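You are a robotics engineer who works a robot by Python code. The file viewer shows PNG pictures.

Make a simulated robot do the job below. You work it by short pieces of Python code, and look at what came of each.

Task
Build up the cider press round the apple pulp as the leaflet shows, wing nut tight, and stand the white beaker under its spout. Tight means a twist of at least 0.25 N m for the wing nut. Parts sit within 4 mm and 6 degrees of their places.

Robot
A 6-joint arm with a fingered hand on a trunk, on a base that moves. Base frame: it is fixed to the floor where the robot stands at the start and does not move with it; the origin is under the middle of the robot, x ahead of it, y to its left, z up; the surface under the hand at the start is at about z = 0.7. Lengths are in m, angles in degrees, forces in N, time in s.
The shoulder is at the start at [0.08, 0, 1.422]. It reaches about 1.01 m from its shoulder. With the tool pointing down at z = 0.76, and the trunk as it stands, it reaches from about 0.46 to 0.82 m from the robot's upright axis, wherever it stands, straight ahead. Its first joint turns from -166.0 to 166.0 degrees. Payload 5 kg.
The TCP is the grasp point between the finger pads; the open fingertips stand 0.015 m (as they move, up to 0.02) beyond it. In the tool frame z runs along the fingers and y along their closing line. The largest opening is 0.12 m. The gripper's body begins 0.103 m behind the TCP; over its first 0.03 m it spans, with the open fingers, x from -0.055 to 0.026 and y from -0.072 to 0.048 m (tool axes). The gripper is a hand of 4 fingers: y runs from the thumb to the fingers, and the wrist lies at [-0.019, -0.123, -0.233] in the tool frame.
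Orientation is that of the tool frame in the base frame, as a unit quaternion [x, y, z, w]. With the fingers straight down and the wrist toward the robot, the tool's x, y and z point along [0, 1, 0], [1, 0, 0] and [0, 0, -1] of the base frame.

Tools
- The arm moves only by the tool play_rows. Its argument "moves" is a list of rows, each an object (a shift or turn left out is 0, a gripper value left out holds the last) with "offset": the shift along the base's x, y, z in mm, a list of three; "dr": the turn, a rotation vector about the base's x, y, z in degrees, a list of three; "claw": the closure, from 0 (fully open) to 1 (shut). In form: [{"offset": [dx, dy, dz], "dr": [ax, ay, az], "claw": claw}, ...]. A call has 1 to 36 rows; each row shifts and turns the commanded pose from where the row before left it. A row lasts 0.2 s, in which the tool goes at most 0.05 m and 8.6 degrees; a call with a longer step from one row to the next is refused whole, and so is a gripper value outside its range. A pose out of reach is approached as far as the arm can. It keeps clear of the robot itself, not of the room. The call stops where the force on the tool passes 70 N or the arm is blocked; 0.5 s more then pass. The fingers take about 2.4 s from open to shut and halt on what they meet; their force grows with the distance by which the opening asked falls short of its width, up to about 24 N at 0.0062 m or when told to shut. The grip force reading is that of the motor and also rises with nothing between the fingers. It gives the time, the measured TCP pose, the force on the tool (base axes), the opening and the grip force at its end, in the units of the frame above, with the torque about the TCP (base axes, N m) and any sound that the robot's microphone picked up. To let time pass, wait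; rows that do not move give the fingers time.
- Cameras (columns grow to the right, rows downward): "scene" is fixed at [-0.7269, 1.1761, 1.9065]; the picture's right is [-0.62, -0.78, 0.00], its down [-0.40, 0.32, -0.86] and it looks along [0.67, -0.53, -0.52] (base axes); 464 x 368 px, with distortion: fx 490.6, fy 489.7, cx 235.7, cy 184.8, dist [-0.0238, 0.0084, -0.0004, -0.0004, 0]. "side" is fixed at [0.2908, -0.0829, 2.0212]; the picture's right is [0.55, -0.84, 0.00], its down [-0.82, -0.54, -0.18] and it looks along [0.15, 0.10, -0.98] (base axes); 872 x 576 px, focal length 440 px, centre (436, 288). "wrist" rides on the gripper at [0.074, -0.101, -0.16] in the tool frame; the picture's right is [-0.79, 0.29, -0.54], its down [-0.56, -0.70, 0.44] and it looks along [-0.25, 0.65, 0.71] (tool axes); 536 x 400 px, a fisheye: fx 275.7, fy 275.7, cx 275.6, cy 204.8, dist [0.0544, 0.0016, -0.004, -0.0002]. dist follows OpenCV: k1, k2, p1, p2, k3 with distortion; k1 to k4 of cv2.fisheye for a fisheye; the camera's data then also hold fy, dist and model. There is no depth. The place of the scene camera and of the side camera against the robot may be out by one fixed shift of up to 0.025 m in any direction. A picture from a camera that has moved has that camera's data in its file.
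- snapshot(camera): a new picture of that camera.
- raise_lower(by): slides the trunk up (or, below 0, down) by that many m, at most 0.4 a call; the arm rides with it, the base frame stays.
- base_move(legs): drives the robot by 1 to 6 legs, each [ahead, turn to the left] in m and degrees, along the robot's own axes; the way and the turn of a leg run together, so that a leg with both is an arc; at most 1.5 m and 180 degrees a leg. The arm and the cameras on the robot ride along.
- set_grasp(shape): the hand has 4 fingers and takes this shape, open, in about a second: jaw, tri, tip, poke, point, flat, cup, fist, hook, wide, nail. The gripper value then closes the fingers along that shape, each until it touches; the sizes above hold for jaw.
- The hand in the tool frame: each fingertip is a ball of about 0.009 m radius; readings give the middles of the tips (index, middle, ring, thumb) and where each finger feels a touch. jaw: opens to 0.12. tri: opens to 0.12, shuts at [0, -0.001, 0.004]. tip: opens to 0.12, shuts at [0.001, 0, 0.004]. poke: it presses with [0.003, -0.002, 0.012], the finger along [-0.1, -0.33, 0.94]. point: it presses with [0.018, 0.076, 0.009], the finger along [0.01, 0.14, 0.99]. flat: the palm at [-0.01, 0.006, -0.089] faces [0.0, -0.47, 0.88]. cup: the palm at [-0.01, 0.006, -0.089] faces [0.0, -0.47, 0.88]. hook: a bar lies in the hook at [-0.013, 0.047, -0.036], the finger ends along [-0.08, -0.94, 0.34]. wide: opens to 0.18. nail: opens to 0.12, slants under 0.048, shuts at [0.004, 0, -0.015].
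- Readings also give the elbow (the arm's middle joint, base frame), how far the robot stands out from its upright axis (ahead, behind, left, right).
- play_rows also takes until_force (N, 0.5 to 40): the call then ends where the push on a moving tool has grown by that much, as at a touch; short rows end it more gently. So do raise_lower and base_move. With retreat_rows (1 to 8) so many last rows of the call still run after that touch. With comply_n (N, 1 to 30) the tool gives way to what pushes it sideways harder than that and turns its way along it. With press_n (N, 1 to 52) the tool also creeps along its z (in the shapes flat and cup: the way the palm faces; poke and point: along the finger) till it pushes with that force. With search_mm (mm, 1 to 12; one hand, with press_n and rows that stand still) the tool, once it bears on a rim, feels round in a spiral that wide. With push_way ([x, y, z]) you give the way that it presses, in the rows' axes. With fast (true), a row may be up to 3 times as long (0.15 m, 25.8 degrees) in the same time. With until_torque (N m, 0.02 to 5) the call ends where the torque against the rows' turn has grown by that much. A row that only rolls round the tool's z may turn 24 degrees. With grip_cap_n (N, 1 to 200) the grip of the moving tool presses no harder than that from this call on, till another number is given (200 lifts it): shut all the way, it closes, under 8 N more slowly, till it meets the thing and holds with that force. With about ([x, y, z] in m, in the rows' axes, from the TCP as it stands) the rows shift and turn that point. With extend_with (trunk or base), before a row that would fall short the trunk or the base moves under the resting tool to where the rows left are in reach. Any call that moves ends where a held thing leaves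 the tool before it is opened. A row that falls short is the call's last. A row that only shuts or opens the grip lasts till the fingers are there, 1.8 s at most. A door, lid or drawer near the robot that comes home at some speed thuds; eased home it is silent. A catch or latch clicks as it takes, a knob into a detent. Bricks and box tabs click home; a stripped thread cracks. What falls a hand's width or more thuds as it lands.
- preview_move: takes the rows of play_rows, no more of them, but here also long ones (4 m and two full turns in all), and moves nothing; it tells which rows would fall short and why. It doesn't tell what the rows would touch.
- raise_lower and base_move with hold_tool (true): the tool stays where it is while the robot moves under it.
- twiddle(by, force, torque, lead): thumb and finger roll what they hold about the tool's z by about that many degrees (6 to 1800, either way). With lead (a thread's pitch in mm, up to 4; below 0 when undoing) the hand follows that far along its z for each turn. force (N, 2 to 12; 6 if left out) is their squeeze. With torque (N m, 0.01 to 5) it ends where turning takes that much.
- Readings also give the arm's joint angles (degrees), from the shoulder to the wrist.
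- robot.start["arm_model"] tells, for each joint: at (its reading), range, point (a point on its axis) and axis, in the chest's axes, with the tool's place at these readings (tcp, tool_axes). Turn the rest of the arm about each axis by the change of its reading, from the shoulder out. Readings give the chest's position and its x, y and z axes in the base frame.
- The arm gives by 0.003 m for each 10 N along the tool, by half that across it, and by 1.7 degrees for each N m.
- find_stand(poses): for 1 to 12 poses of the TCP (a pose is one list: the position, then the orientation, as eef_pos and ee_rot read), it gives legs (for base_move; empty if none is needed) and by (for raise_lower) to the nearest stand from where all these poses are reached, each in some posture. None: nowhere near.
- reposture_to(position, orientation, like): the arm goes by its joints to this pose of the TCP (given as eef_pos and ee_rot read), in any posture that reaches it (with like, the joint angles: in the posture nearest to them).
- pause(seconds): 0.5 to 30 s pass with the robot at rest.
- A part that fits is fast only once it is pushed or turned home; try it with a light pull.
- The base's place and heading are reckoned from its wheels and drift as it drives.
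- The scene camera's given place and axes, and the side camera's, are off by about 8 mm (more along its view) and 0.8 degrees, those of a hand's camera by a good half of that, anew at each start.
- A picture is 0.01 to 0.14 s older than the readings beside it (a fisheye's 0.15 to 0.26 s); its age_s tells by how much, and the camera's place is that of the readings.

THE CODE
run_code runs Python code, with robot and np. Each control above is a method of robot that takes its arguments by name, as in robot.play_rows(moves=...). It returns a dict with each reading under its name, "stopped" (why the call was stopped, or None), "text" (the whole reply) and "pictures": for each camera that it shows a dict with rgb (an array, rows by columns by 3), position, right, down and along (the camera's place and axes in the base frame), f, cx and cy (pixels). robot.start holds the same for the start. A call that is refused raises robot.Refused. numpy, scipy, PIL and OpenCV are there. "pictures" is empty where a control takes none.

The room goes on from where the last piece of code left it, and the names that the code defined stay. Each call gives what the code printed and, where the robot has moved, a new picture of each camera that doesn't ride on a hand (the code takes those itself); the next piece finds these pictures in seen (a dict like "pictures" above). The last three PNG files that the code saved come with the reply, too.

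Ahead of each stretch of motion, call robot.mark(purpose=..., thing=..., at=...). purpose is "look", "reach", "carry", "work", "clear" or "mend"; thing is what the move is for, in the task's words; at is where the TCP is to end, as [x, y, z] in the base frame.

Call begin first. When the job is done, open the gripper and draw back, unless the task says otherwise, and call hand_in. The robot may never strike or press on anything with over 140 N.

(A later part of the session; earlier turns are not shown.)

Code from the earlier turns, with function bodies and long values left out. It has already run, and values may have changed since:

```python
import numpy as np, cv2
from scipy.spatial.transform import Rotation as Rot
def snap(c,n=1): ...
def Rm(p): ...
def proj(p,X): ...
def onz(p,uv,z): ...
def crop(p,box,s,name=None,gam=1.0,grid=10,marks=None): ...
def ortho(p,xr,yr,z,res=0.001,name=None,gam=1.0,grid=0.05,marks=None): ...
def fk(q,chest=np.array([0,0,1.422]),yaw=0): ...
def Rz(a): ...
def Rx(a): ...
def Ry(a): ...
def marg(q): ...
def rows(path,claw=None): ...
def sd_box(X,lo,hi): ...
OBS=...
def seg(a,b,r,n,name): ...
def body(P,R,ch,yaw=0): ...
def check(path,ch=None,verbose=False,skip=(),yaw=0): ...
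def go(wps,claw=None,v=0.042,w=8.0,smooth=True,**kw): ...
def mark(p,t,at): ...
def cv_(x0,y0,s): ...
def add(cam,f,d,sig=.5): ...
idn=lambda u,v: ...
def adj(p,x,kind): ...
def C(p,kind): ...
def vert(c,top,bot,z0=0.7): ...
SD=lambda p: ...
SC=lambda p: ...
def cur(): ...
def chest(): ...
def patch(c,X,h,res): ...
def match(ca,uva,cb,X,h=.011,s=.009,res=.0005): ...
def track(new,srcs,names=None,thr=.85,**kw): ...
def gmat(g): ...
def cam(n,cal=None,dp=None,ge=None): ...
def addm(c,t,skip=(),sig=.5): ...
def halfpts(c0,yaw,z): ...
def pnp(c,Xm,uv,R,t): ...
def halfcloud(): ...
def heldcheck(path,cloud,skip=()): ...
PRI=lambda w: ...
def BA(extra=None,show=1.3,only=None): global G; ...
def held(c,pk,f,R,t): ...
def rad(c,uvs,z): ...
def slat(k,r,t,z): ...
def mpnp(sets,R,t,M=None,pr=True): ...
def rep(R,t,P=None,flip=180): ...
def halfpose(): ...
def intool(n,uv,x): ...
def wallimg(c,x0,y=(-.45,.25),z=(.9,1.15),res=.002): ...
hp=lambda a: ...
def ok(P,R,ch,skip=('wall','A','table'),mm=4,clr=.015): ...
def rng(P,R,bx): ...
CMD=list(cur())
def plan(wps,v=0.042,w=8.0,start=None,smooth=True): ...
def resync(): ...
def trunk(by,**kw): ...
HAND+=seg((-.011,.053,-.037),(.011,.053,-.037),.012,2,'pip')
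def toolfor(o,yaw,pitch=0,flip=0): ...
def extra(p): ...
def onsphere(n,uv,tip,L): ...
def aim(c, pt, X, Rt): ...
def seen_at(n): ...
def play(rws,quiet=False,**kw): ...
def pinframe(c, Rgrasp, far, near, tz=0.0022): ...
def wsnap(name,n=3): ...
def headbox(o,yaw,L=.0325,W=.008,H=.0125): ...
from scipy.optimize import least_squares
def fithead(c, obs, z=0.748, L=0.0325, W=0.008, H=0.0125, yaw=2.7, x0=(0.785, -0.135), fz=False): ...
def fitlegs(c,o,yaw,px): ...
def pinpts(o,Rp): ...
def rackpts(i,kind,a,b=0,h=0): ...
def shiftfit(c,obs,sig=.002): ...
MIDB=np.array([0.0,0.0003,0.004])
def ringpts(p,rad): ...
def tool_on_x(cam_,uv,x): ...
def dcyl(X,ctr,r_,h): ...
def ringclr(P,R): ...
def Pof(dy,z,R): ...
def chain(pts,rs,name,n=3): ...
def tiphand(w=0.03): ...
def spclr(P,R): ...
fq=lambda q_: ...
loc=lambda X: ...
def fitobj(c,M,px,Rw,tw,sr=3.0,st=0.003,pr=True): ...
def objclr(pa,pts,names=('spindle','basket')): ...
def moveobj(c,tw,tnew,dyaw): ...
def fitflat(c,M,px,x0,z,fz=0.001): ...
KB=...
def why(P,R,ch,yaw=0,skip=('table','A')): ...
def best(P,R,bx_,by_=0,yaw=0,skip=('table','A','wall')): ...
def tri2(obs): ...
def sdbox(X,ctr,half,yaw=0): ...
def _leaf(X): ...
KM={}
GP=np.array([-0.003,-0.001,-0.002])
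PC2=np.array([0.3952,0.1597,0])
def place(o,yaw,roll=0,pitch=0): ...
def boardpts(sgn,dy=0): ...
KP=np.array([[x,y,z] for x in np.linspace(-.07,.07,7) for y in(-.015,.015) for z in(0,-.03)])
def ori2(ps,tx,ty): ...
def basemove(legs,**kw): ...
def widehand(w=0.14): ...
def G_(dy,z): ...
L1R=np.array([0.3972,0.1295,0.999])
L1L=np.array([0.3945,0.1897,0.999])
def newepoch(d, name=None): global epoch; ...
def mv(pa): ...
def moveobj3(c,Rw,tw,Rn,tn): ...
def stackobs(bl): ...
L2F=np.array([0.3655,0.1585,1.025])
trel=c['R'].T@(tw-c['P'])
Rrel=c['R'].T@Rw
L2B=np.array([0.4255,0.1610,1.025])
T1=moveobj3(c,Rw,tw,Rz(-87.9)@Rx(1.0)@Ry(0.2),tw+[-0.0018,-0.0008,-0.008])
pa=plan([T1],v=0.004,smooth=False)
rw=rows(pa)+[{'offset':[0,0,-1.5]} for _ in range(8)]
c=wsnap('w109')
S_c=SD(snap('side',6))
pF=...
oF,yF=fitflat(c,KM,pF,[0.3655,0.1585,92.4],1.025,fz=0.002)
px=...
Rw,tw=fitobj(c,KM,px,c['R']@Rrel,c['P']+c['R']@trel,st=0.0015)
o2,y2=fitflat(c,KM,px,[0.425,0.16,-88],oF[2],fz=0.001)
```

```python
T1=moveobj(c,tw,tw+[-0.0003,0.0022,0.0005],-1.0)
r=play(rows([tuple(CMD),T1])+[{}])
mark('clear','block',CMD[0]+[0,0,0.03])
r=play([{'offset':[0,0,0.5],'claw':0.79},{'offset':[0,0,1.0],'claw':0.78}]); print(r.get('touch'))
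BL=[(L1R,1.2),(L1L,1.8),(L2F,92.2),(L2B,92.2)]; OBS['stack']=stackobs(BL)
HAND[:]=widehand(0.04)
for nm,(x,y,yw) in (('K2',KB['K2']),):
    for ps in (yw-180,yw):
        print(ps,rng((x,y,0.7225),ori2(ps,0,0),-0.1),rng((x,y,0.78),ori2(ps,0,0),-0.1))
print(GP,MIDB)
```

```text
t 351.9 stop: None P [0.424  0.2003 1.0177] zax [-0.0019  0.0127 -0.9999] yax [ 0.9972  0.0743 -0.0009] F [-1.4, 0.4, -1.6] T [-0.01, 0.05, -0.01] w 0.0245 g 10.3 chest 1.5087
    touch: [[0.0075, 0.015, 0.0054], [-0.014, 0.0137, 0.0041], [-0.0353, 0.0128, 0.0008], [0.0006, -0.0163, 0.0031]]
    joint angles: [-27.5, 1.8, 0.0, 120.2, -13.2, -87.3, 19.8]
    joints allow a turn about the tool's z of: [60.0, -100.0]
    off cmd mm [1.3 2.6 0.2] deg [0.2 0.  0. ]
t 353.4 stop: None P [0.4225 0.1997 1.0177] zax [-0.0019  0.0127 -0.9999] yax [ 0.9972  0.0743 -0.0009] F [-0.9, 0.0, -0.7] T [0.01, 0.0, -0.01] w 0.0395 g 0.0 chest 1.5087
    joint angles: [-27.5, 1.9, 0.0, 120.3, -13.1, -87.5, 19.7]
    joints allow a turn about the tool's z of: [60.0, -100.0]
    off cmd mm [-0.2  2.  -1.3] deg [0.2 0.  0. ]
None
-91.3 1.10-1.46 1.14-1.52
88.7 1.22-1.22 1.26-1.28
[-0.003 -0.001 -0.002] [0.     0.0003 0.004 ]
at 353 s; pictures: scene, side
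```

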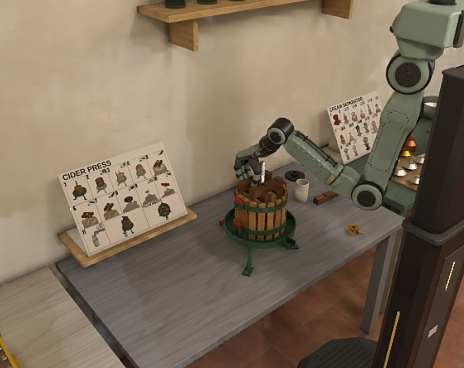

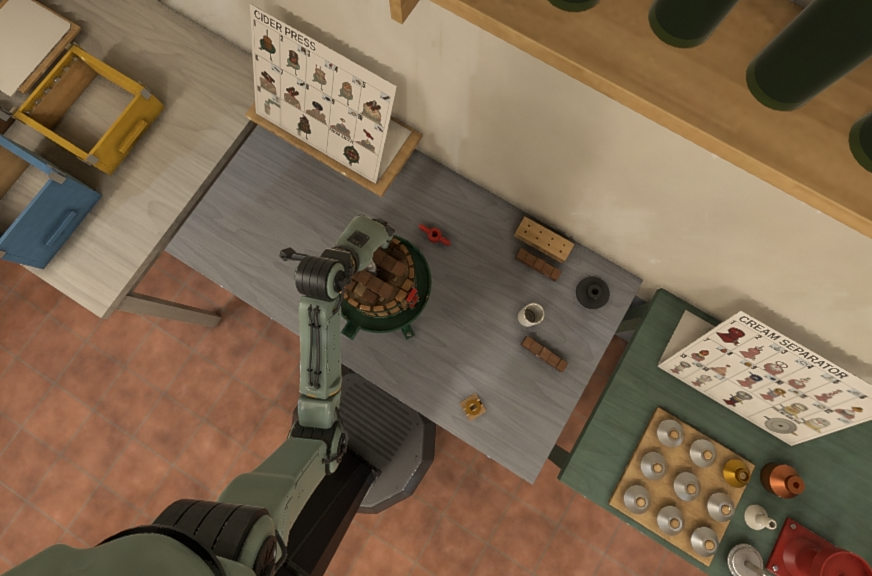

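```python
HAND[:]=widehand(0.14)
for z in (1.44,1.45,1.46,1.47,1.5):
    ch=(chest()[0],chest()[1],z); out=[]
    for P,R in (((0.396,0.13,1.044),ori2(2,0,0)),((0.394,0.19,1.044),ori2(2,0,0)),((0.40,0.10,1.07),ori2(2,0,0)),((0.492,-0.331,0.7225),ori2(-91.3,0,0))):
        q,_=body(np.array(P),R,np.array(ch)); out.append(None if q is None else (round(marg(q)),round(q[3]),round(fk(q,np.zeros(3))[2][3][0],3)))
    print(z,out)
P0,R0_=CMD[0].copy(),CMD[1].copy()
Rk=ori2(-91.3,0,0); Pk=np.array([0.492,-0.331,0.7225])-Rk@GP
HAND[:]=widehand(0.04)
pa=plan([(P0+[0.001,0.002,0.03],R0_,.016),((0.50,0.19,1.058),ori2(2,0,0),.035),((0.51,0.06,1.055),ori2(-18,0,0)),((0.50,-0.16,0.97),ori2(-60,0,0)),(Pk+[0,0,0.105],Rk)])
check(pa); print([spclr(*x)[0] for x in pa[:12]])
HAND[:]=widehand(0.158); check(pa[11:]); print(why(Pk,Rk,chest()-[0,0,.055],skip=()))
print(robot.preview_move(moves=rows(pa))['text'][:200])
```

```text
1.44 [(10, 137, np.float64(0.142)), (9, 134, np.float64(0.155)), (5, 140, np.float64(0.163)), (41, 43, np.float64(0.288))]
1.45 [(11, 136, np.float64(0.134)), (11, 133, np.float64(0.148)), (7, 139, np.float64(0.154)), (37, 39, np.float64(0.295))]
1.46 [(11, 136, np.float64(0.127)), (13, 132, np.float64(0.141)), (9, 138, np.float64(0.145)), (32, 34, np.float64(0.304))]
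1.47 [(12, 135, np.float64(0.12)), (15, 131, np.float64(0.135)), (9, 138, np.float64(0.137)), (26, 28, np.float64(0.316))]
1.5 [(15, 132, np.float64(0.101)), (19, 128, np.float64(0.118)), (12, 135, np.float64(0.114)), None]
rows 21 joint margin (np.float64(22.5), 8, array([-13.,  11.,   0., 115., -16., -93.,  22.])) elbow (np.float64(0.126), np.float64(0.023), 0) {'spindle': (0.017, 'thumb', 3), 'basket': (0.026, 'middle', 0), 'stack': (0.002, 'thumb', 0)}
[np.float64(16.9), np.float64(17.1), np.float64(17.7), np.float64(16.8), np.float64(18.4), np.float64(29.4), np.float64(36.1), np.float64(47.0), np.float64(68.7), np.float64(94.1), np.float64(93.4), np.float64(102.5)]
rows 10 joint margin (np.float64(25.0), 0, array([ -3.,   9.,   0., 112., -22., -90.,  32.])) elbow (np.float64(0.18), np.float64(-0.001), 1) {'beaker': (0.043, 'thumb', 10)}
(33, 35, {'table': (20, 'middle'), 'beaker': (17, 'thumb')})
every row is in reach
fingertips at the last pose, as now bent (base frame): [[0.503, -0.362, 0.821], [0.481, -0.362, 0.82], [0.459, -0.361, 0.824], [0.496, -0.304, 0.822]]
at 353 s; pictures: scene, side
```

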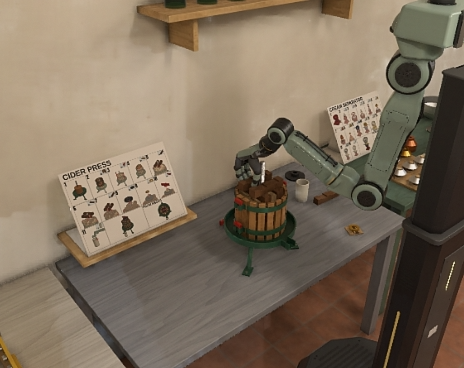

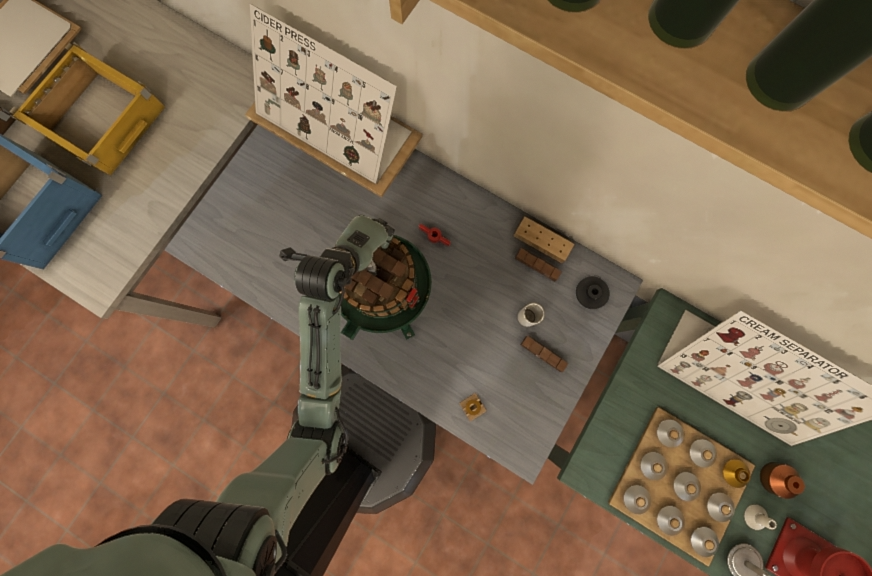

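```python
mark('reach','block',Pk)
rw=rows(pa)
for k,d in enumerate(rw): d['claw']=0.78 if k<9 else 0.12
r=play(rw)
if not r['stopped']:
    trunk(-0.044)
c=wsnap('w110'); print(c['P'],c['Pr'],CMD[0])
mk2=np.array([Rz(88.7-180)@v+[0.492,-0.331,0.73] for v in KM.values()])
_=crop(c,(130,150,390,400),5,'a.png',gam=.6,marks=mk2)
S_c=SD(snap('side',6)); _=ortho(S_c,(0.30,0.48),(0.07,0.25),1.025,0.0002,'c.png',.6,0.02,marks=[Rz(92.2)@v+o_ for o_ in (L2F,L2B) for k,v in KM.items() if 'b' not in k])
```

```text
t 358.1 stop: None P [ 0.4931 -0.3326  0.8254] zax [ 0.002 -0.004 -1.   ] yax [-0.0214 -0.9998  0.004 ] F [0.4, 0.4, 0.3] T [-0.04, 0.0, 0.02] w 0.1585 g 0.1 chest 1.5087
    joint angles: [23.1, 25.4, 0.0, 54.2, -37.0, -68.4, 78.7]
    joints allow a turn about the tool's z of: [30.0, -120.0]
    off cmd mm [-1.9 -0.6 -0.1] deg [-0.2 -0.1  0.1]
t 359.2 stop: None P [ 0.492  -0.3318  0.7814] zax [ 0.002 -0.002 -1.   ] yax [-0.0214 -0.9998  0.002 ] F [0.2, 0.5, 0.0] T [-0.02, -0.04, -0.03] w 0.1585 g 0.1 chest 1.4647
    joint angles: [23.1, 25.4, 0.0, 54.4, -36.9, -68.6, 78.5]
    off cmd mm [-3.   0.2 -0.1]
[ 0.4915 -0.3312  0.7808] [ 0.492  -0.3318  0.7814] [ 0.495  -0.3321  0.7815]
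at 359 s; pictures: scene, side, a.png, c.png
```

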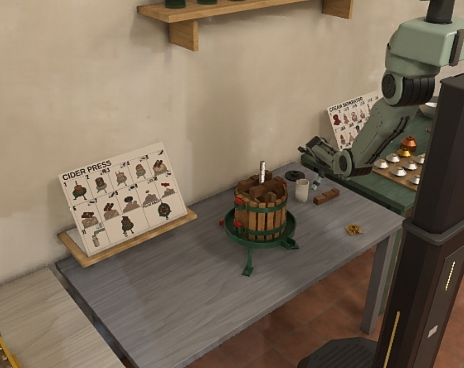

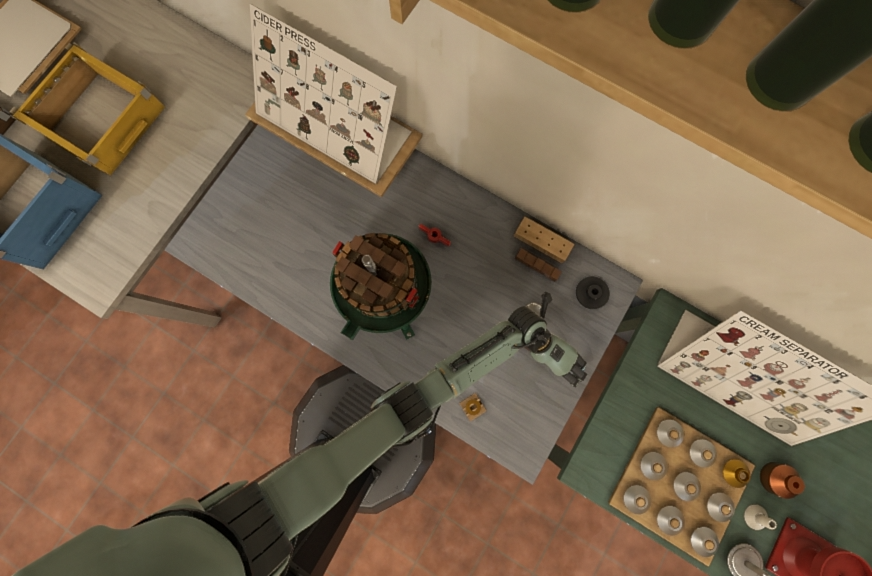

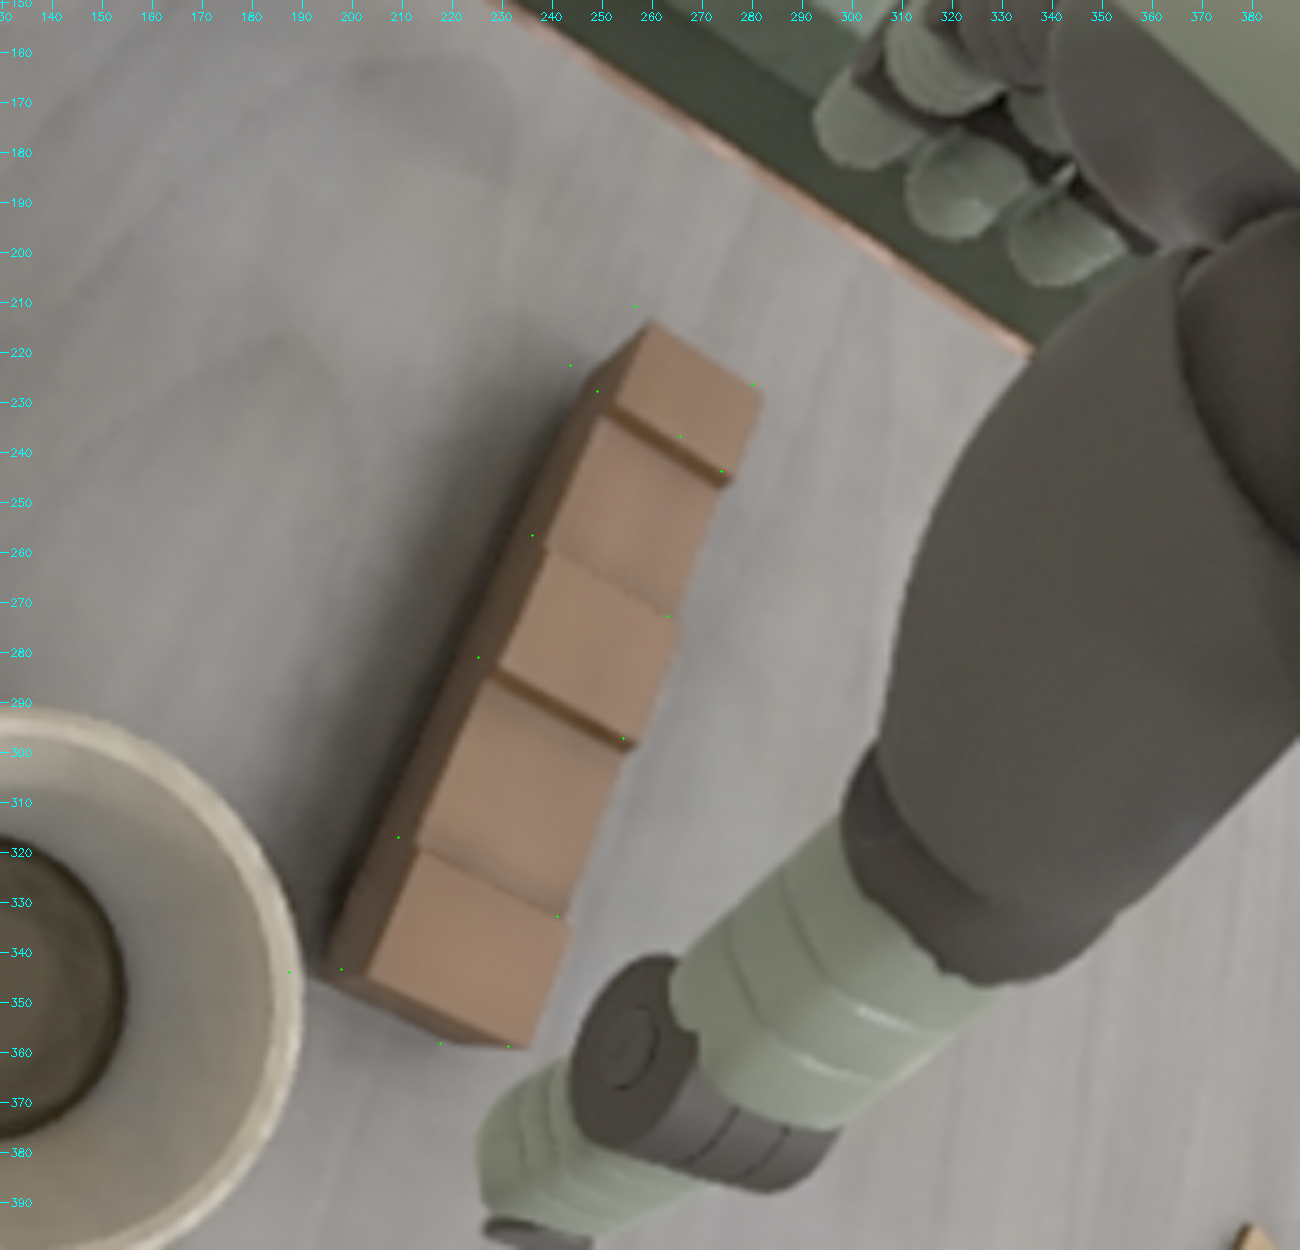

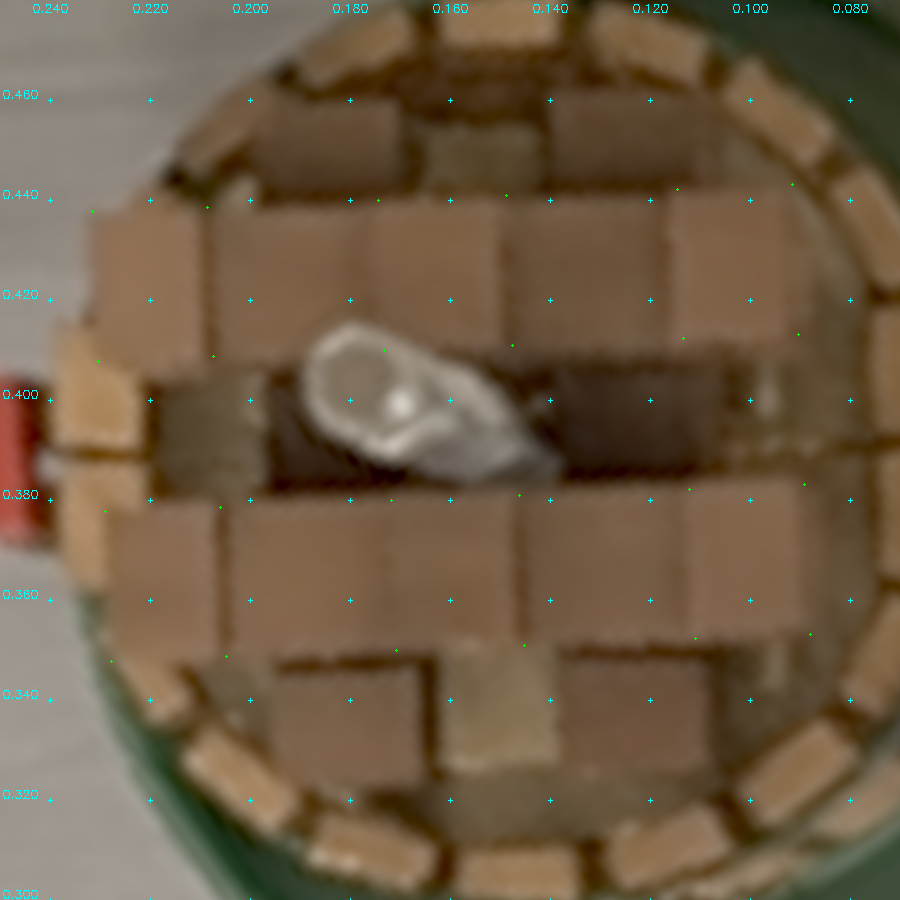

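```python
L2B=np.array([0.4243,0.1613,1.025])
px={'FL':(259.9,213.3),'FR':(282.5,228.5),'fL':(252.1,229.9),'fR':(276.1,245.3),'mL':(239.1,259.5),'mR':(265.9,274.5),'nL':(228.9,283.1),'nR':(256.9,298.3),'oL':(213.3,319.1),'oR':(244.1,334.5),'NL':(202.7,344.3),'NR':(235.3,359.3),'NLb':(193.1,344.5)}
ok_,yk=fitflat(c,KM,px,[0.492,-0.331,-91.3],0.73,fz=0.002)
Rk=ori2(yk,0,0)
T1=aim(c,GP,ok_+[0,0,-0.0075],Rk); print(T1[0]-CMD[0])
pa=plan([(T1[0]+[0,0,0.02],T1[1],.02),(T1[0],T1[1],.012)])
r=play(rows(pa))
if not r['stopped'] and abs(r['ft_force'][2])<2 and not r.get('touch'):
    r=play([{'claw':0.262},{'claw':0.262}],grip_cap_n=16)
c=wsnap('w111'); print(c['P'],c['Pr'],CMD[0])
_=crop(c,(150,130,390,400),5,'a.png',gam=.6,marks=np.array([Rz(yk)@v+ok_ for v in KM.values()]))
```

```text
fit [  0.4876  -0.3321 -91.2039  -0.0024] [-0.6 -0.1 -0.1  0.  -0.3  0.3  0.2  0.5  0.3 -0.7  0.2  0.1  0.1 -0.2  0.6  0.3  0.4 -0.6  0.6 -0.6 -0.1  0.2  0.1  0.1 -1.2  0.6]
[-0.0009 -0.002  -0.0627]
t 360.9 stop: None P [ 0.4901 -0.3332  0.7177] zax [ 0.002 -0.002 -1.   ] yax [-0.0214 -0.9998  0.002 ] F [-0.3, 0.3, 0.0] T [-0.02, -0.02, 0.04] w 0.1585 g 0.1 chest 1.4647
    joint angles: [23.2, 33.1, 0.0, 28.8, -43.1, -54.8, 91.4]
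    joints allow a turn about the tool's z of: [0.0, -100.0]
    off cmd mm [-3.9  0.8 -1.1] deg [-0.2 -0.2 -0.1]
t 362.4 stop: None P [ 0.4901 -0.3334  0.7181] zax [ 0.002 -0.004 -1.   ] yax [-0.0214 -0.9998  0.004 ] F [0.2, 1.2, 0.3] T [-0.11, 0.0, -0.01] w 0.1431 g 15.6 chest 1.4647
    mean force: [0.03, 0.1, 0.06]
    touch: [[0.0073, 0.0713, -0.0109], [-0.015, 0.0717, -0.0033], -, [-0.0002, -0.0679, -0.0083]]
    joint angles: [23.2, 33.1, 0.0, 28.9, -43.2, -54.9, 91.5]
    joints allow a turn about the tool's z of: [0.0, -100.0]
    off cmd mm [-3.9  0.6 -0.7] deg [-0.3 -0.2 -0.1]
[ 0.4909 -0.3335  0.7181] [ 0.4901 -0.3334  0.7181] [ 0.494  -0.334   0.7188]
at 362 s; pictures: scene, side, a.png
```

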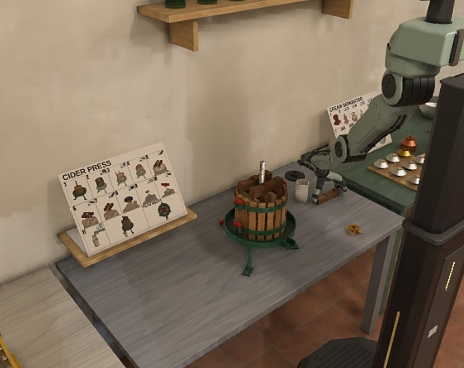

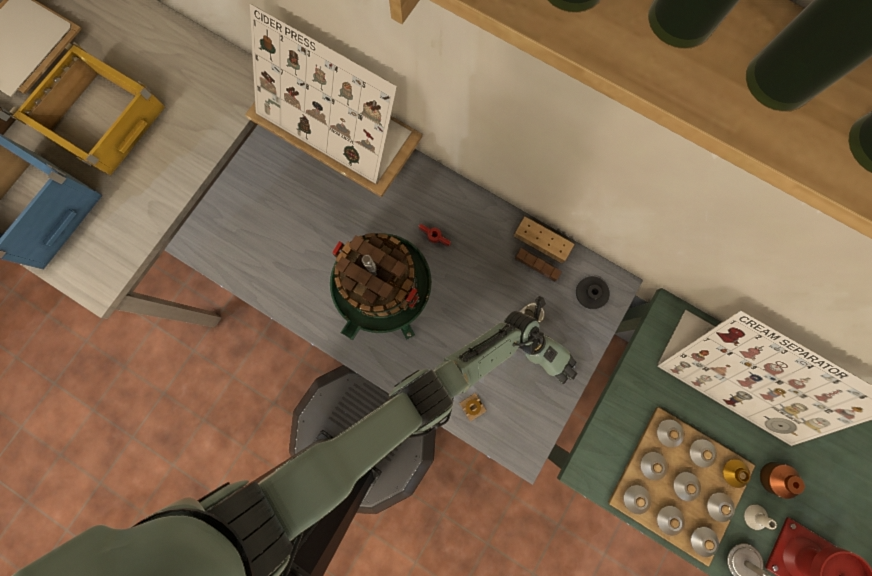

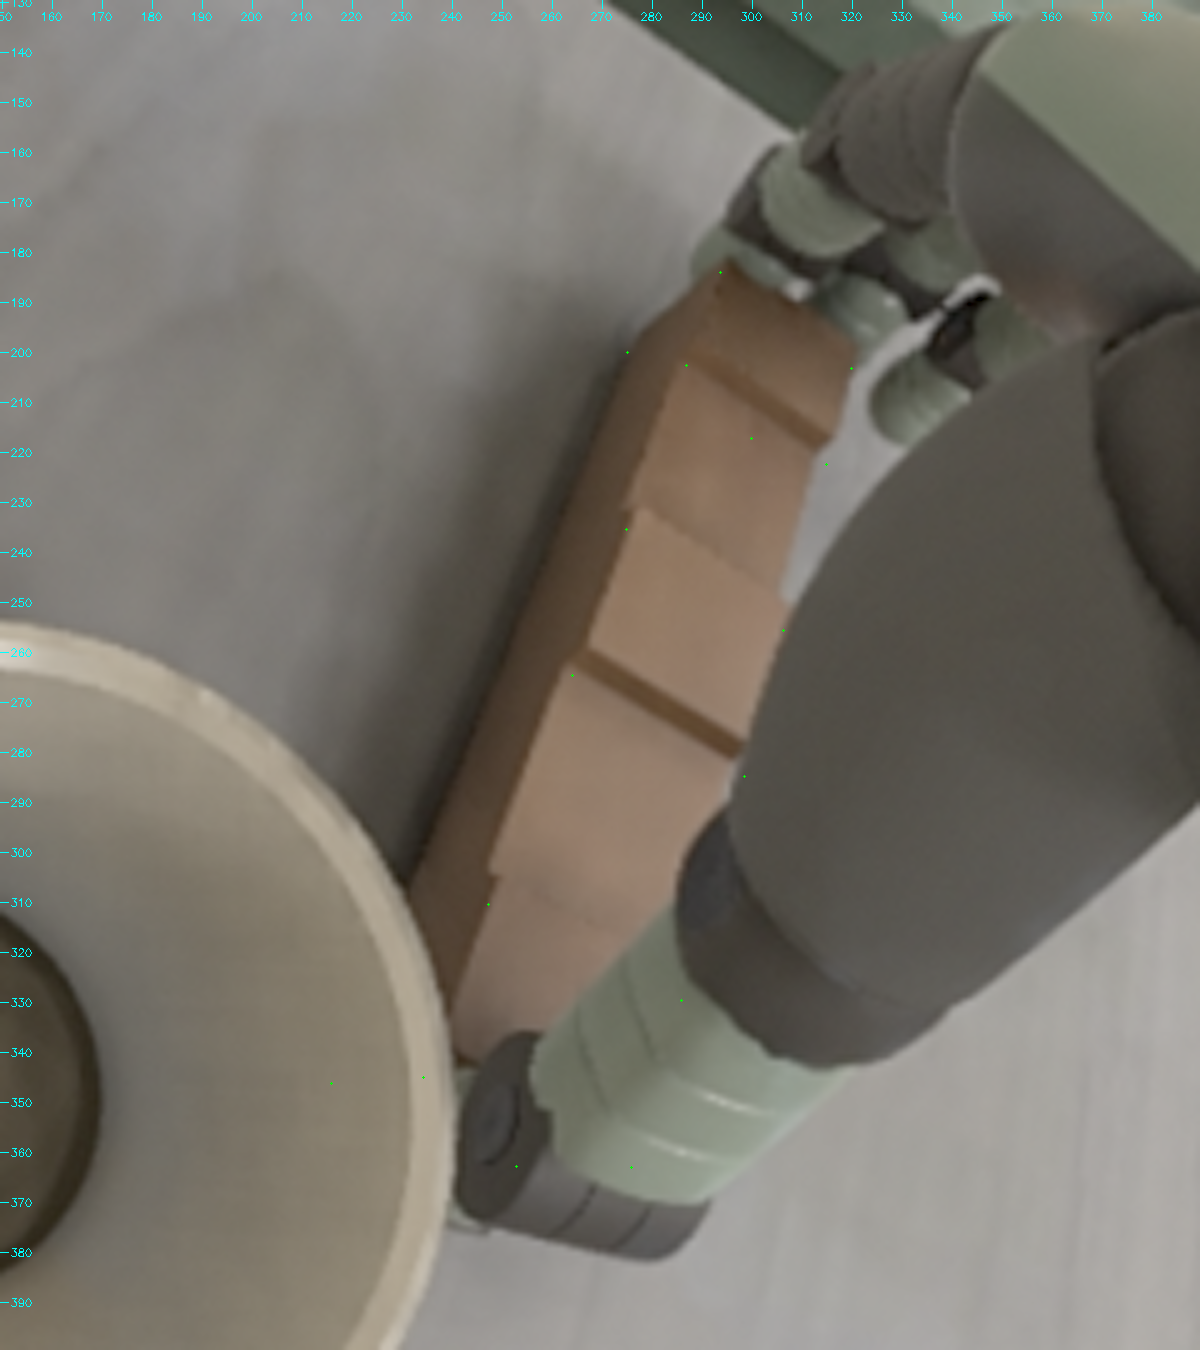

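```python
px={'FL':(295.1,181.1),'FR':(321.1,199.1),'fL':(288.9,198.5),'fR':(316.1,216.9),'mL':(276.9,230.5),'mR':(307.5,250.5),'nL':(266.1,259.1),'nR':(298.5,278.1),'oL':(249.1,304.9),'NL':(240.1,338.9),'FLb':(277.1,196.9)}
Rw,tw=fitobj(c,KM,px,Rz(yk),ok_,st=0.002)
trel=c['R'].T@(tw-c['P']); Rrel=c['R'].T@Rw; print(trel,Rot.from_matrix(Rrel).as_euler('xyz',degrees=True))
HAND[:]=widehand(0.143)
m2=(L2F+L2B)/2; L3L=m2+Rz(2.4)@[0,0.03,0.026]; L3R=m2+Rz(2.4)@[0,-0.03,0.026]; print(L3L,L3R)
Pf,Rf=place(L3L,2.4); print(Pf,spclr(Pf,Rf))
P0,R0_=CMD[0].copy(),CMD[1].copy()
pa=plan([(P0+[-0.004,0,0.05],R0_,.025),(P0+[-0.004,0.02,0.15],R0_),((0.52,-0.10,1.0),ori2(-40,0,0)),((0.54,0.07,1.06),ori2(-3,0,0)),((0.535,0.205,1.062),Rf),(Pf+[0.003,0.004,0.015],Rf,.035)])
check(pa); print(objclr(pa,KP,('spindle','basket','stack','tray','beaker')),[spclr(*x)[0] for x in pa[-12:]])
print(robot.preview_move(moves=rows(pa))['text'][:200])
```

```text
pos [ 0.4868 -0.3373  0.7268] rpy [ -0.4   -0.59 -90.54] res [-0.4 -0.9 -0.4 -0.2 -0.7  0.1 -0.   0.9 -0.1  0.4  0.3  0.1  0.4  0.5  1.9  1.1  1.3 -0.6 -2.  -0.6 -0.5 -0.6]
[-0.004   0.0039 -0.0087] [179.4816   0.3589  89.2036]
[0.3936 0.1899 1.051 ] [0.3962 0.1299 1.051 ]
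[0.3895 0.1939 1.0424] (np.float64(26.3), 'palm')
rows 25 joint margin (np.float64(10.8), 25, array([ -30.,    6.,    0.,  132.,  -17., -104.,   20.])) elbow (np.float64(0.149), np.float64(0.04), 25) {'spindle': (0.022, 'thumb', 22), 'table': (0.011, 'middle', 0), 'beaker': (0.02, 'thumb', 0), 'stack': (0.03, 'thumb', 23)}
{'spindle': 0.0104, 'basket': 0.0562, 'stack': 0.011, 'tray': 0.1594, 'beaker': 0.0322} [np.float64(108.7), np.float64(101.7), np.float64(94.2), np.float64(69.4), np.float64(45.6), np.float64(36.3), np.float64(35.9), np.float64(25.0), np.float64(22.3), np.float64(37.8), np.float64(44.8), np.float64(41.1)]
every row is in reach
fingertips at the last pose, as now bent (base frame): [[0.472, 0.206, 1.059], [0.472, 0.183, 1.059], [0.47, 0.162, 1.059], [0.317, 0.193, 1.059]]
at 362 s; pictures: scene, side
```

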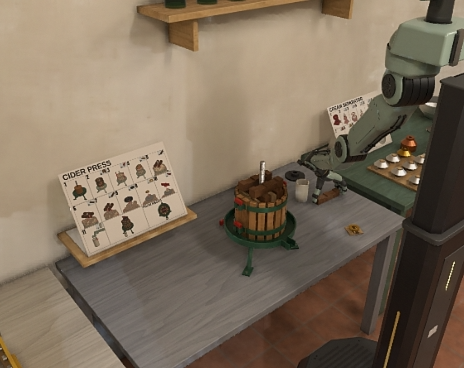

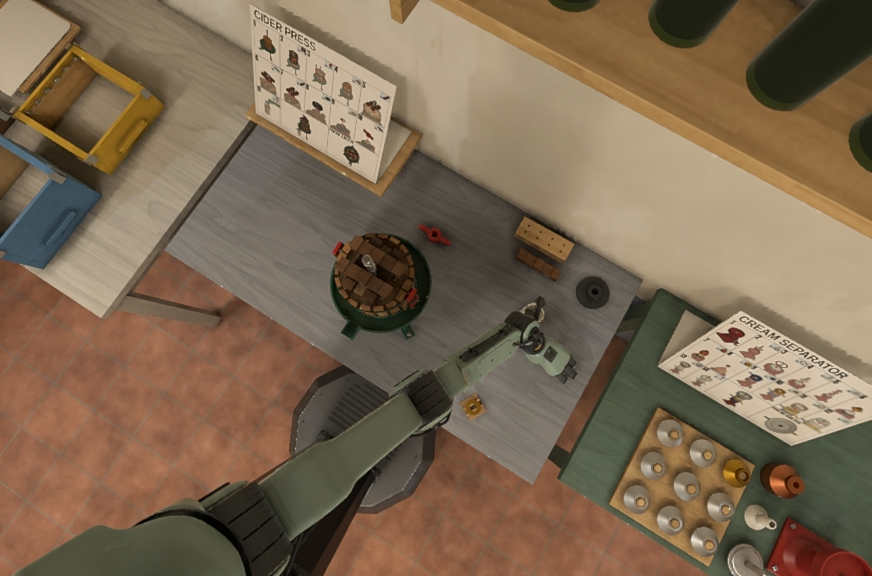

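```python
mark('carry','block',Pf)
r=play(rows(pa))
c=wsnap('w112'); print(c['P'],c['Pr'],CMD[0])
mk=np.array([Rz(yw)@v+o_ for o_,yw in ((L2B,92.2),(L2F,92.2)) for k,v in KM.items() if 'b' not in k]+[[PC2[0],PC2[1],1.096]])
_=crop(c,(170,150,410,400),5,'a.png',gam=.6,marks=mk)
S_c=SD(snap('side',6)); _=ortho(S_c,(0.30,0.48),(0.07,0.25),1.066,0.0002,'c.png',.6,0.02)
```

```text
t 367.9 stop: None P [0.391  0.1981 1.0569] zax [-0.0044  0.0127 -0.9999] yax [ 0.9997  0.0249 -0.0041] F [-0.2, -0.2, -1.6] T [0.0, 0.03, -0.02] w 0.1384 g 15.7 chest 1.4647
    touch: [[0.0091, 0.0715, -0.0097], [-0.0141, 0.0713, -0.0027], -, [0.0, -0.068, -0.0072]]
    joint angles: [-30.7, 5.6, 0.0, 132.6, -16.9, -104.3, 20.0]
    joints allow a turn about the tool's z of: [30.0, -80.0]
    off cmd mm [-1.5  0.2 -0.5] deg [ 0.2 -0.1 -0.2]
[0.3913 0.1989 1.0575] [0.391  0.1981 1.0569] [0.3925 0.1979 1.0574]
at 368 s; pictures: scene, side, a.png, c.png
```

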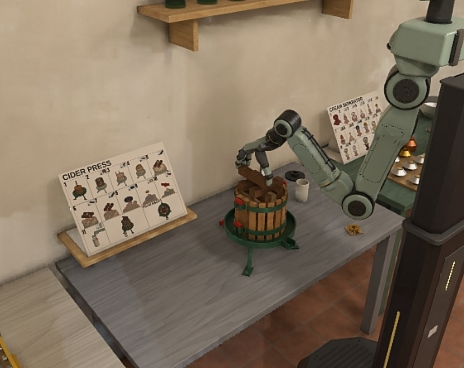

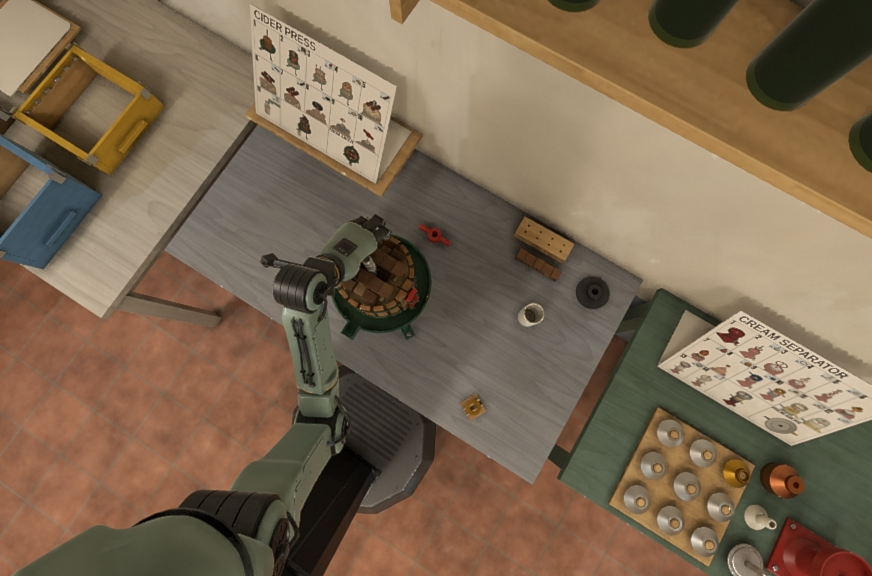

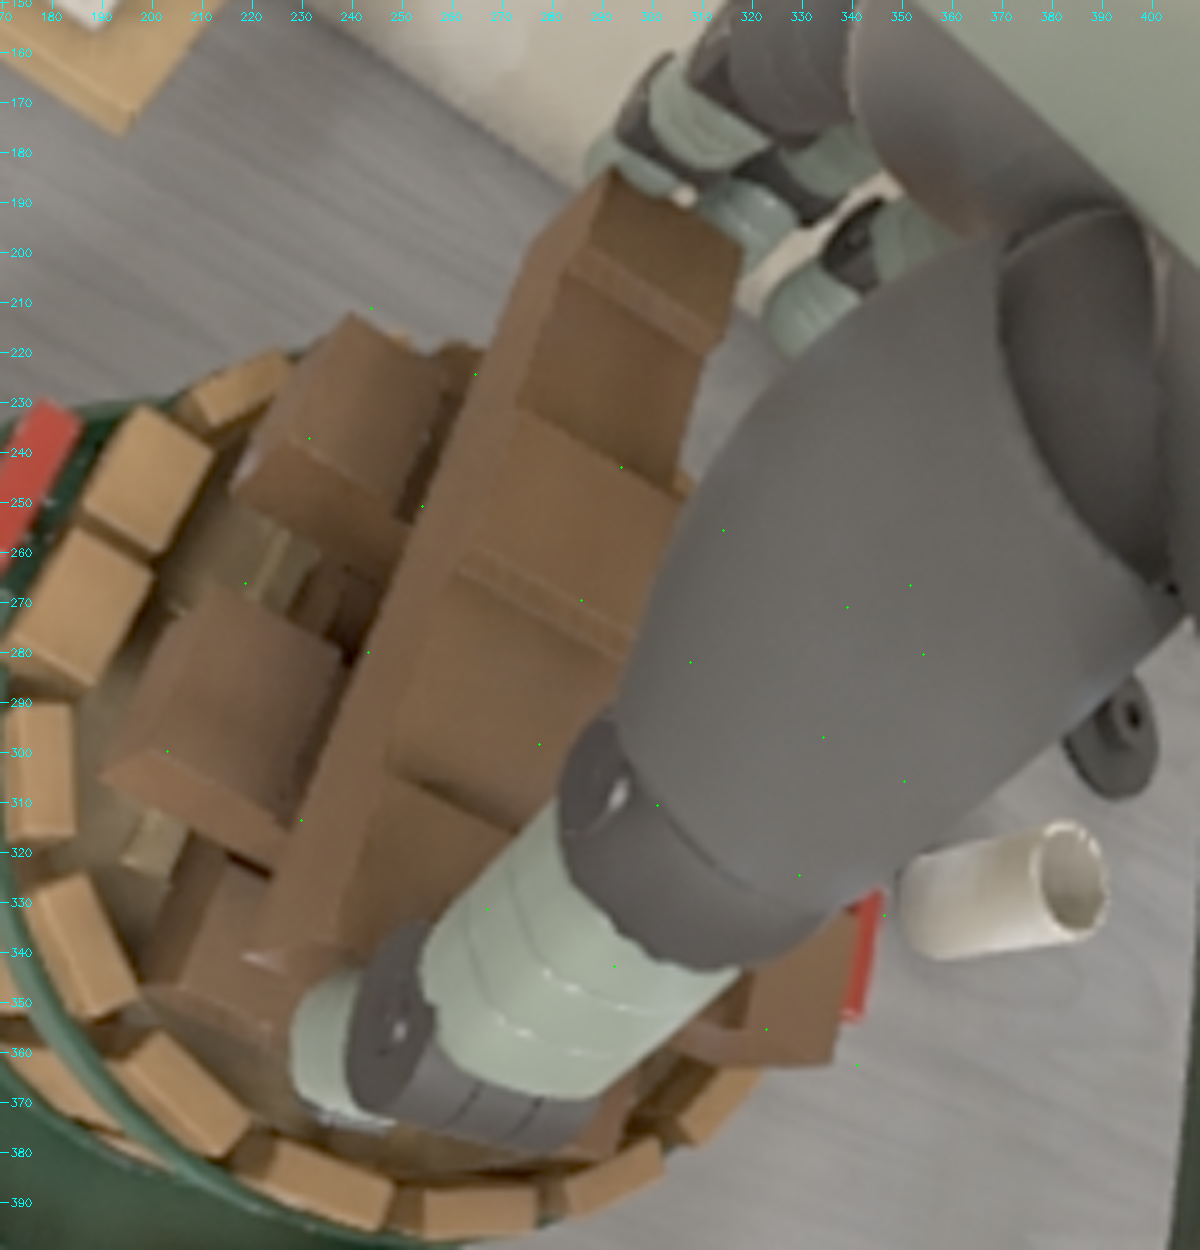

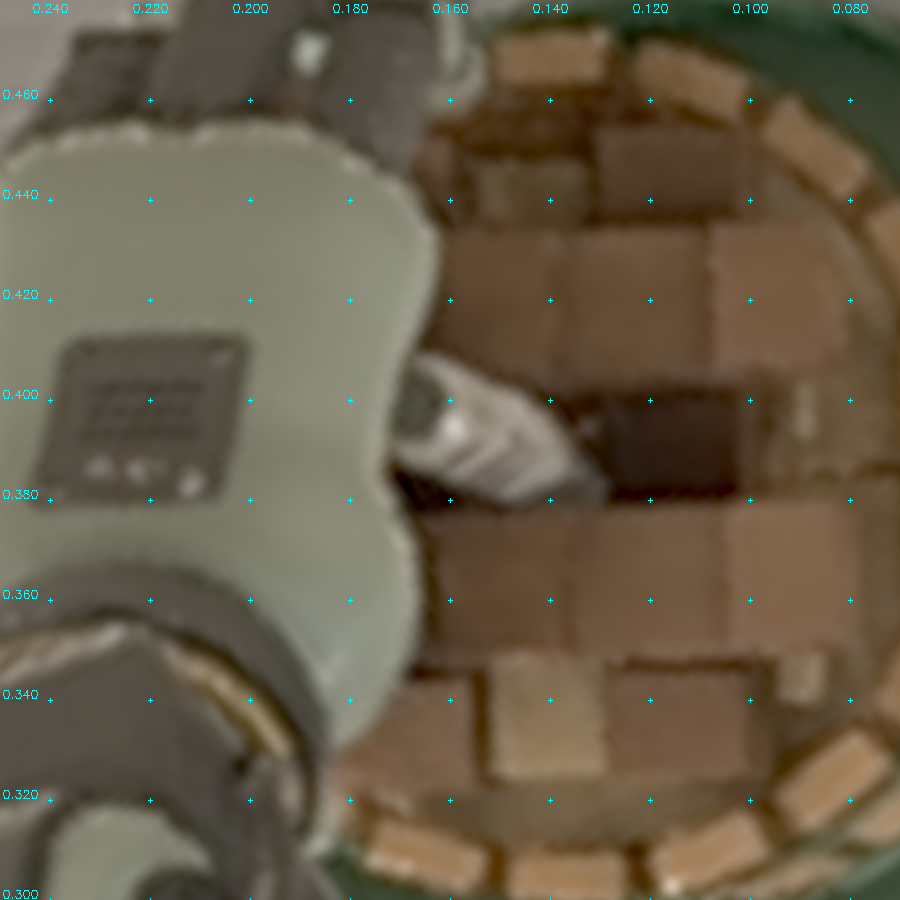

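```python
def worldshift(c,items,zs=2):
    X=np.array([Rz(yw)@KM[k]+o_ for o_,yw,pp in items for k in pp]); U=np.array([u for o_,yw,pp in items for u in pp.values()])
    s=least_squares(lambda p:np.r_[(proj(c,(Rz(p[3])@(X-PC2).T).T+PC2+p[:3]/1000)-U).ravel()/.6,p[2]/zs,p[3]/1.0],np.zeros(4))
    print('shift',np.round(s.x,2),np.round(s.fun[:-2]*.6,1)); return s.x[:3]/1000,s.x[3]
pB={'FR':(239.9,211.9),'FL':(227.7,237.5),'FLb':(215.3,247.5),'fL':(248.9,250.1)}
pF={'FR':(214.7,267.5),'FL':(198.7,299.5),'FLb':(189.5,304.9),'fR':(238.1,279.9),'fL':(224.5,313.9),'NL':(335.9,362.1),'oL':(318.1,355.5)}
sh,dyw=worldshift(c,[(L2B,92.2,pB),(L2F,92.2,pF)])
px={'FL':(292.1,182.9),'FR':(318.5,199.5),'fL':(286.1,199.5),'fR':(314.5,216.9),'mL':(274.1,230.5),'mR':(306.5,249.9),'nL':(263.1,259.9),'oL':(247.5,304.9),'NL':(237.1,339.1),'FLb':(275.5,198.5),'NLb':(219.5,340.5)}
Rw,tw=fitobj(c,KM,px,c['R']@Rrel,c['P']+c['R']@trel,st=0.0015)
print('to go',L3L+sh-tw)
```

```text
shift [-0.43  2.4  -3.51  0.02] [-0.1 -0.2 -0.5 -0.  -0.3  1.4  0.8  1.  -0.5 -1.3 -0.  -0.1 -1.1  0.2  0.5  0.1  0.6 -0.7  0.6  0.2 -0.  -0.3]
pos [0.3951 0.1958 1.0649] rpy [-2.35  0.62  2.4 ] res [-0.1 -1.5  0.3 -0.4 -0.5  0.1 -0.1  1.   0.1  1.1 -0.2  0.6  1.   0.1  0.7 -0.5 -1.1 -0.9 -0.2 -0.2  0.2  0.9]
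to go [-0.0019 -0.0036 -0.0175]
at 368 s; pictures: none, as the robot has not moved
```

```python
T1=moveobj3(c,Rw,tw,Rz(2.4)@Rx(-0.9)@Ry(0.2),tw+[-0.0015,-0.0036,-0.009])
pa=plan([T1],v=0.004,smooth=False)
rw=rows(pa)+[{'offset':[0,0,-1.5]} for _ in range(8)]
r=play(rw,until_force=2.5)
c=wsnap('w113'); print(c['P'],c['Pr'],CMD[0])
_=crop(c,(170,150,410,400),5,'a.png',gam=.6)
_=crop(SC(snap('scene',6)),(225,130,305,220),10,'b.png',gam=.7)
```

```text
t 371.1 stop: stopped in row 11: the force on the tool changed by as much as was asked; the commanded pose now lies on the row's line, as far along as the tool got P [0.3886 0.1931 1.0383] zax [ 0.0038  0.0354 -0.9994] yax [0.9996 0.0276 0.0048] F [0.1, -0.5, 1.1] T [-0.01, -0.07, -0.02] w 0.141 g 15.9 chest 1.4647
    touch: [[0.0094, 0.0729, -0.0102], [-0.0137, 0.0735, -0.0027], -, [0.0002, -0.0666, -0.0069]]
    joint angles: [-29.5, 2.3, 0.0, 132.0, -15.1, -99.5, 21.3]
    joints allow a turn about the tool's z of: [30.0, -90.0]
    stopped in row 11: the force on the tool changed by as much as was asked; the commanded pose now lies on the row's line, as far along as the tool got
    off cmd mm [0. 0. 0.] deg [0. 0. 0.]
[0.3885 0.1953 1.0373] [0.3886 0.1931 1.0383] [0.3886 0.1931 1.0383]
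at 371 s; pictures: scene, side, a.png, b.png
```

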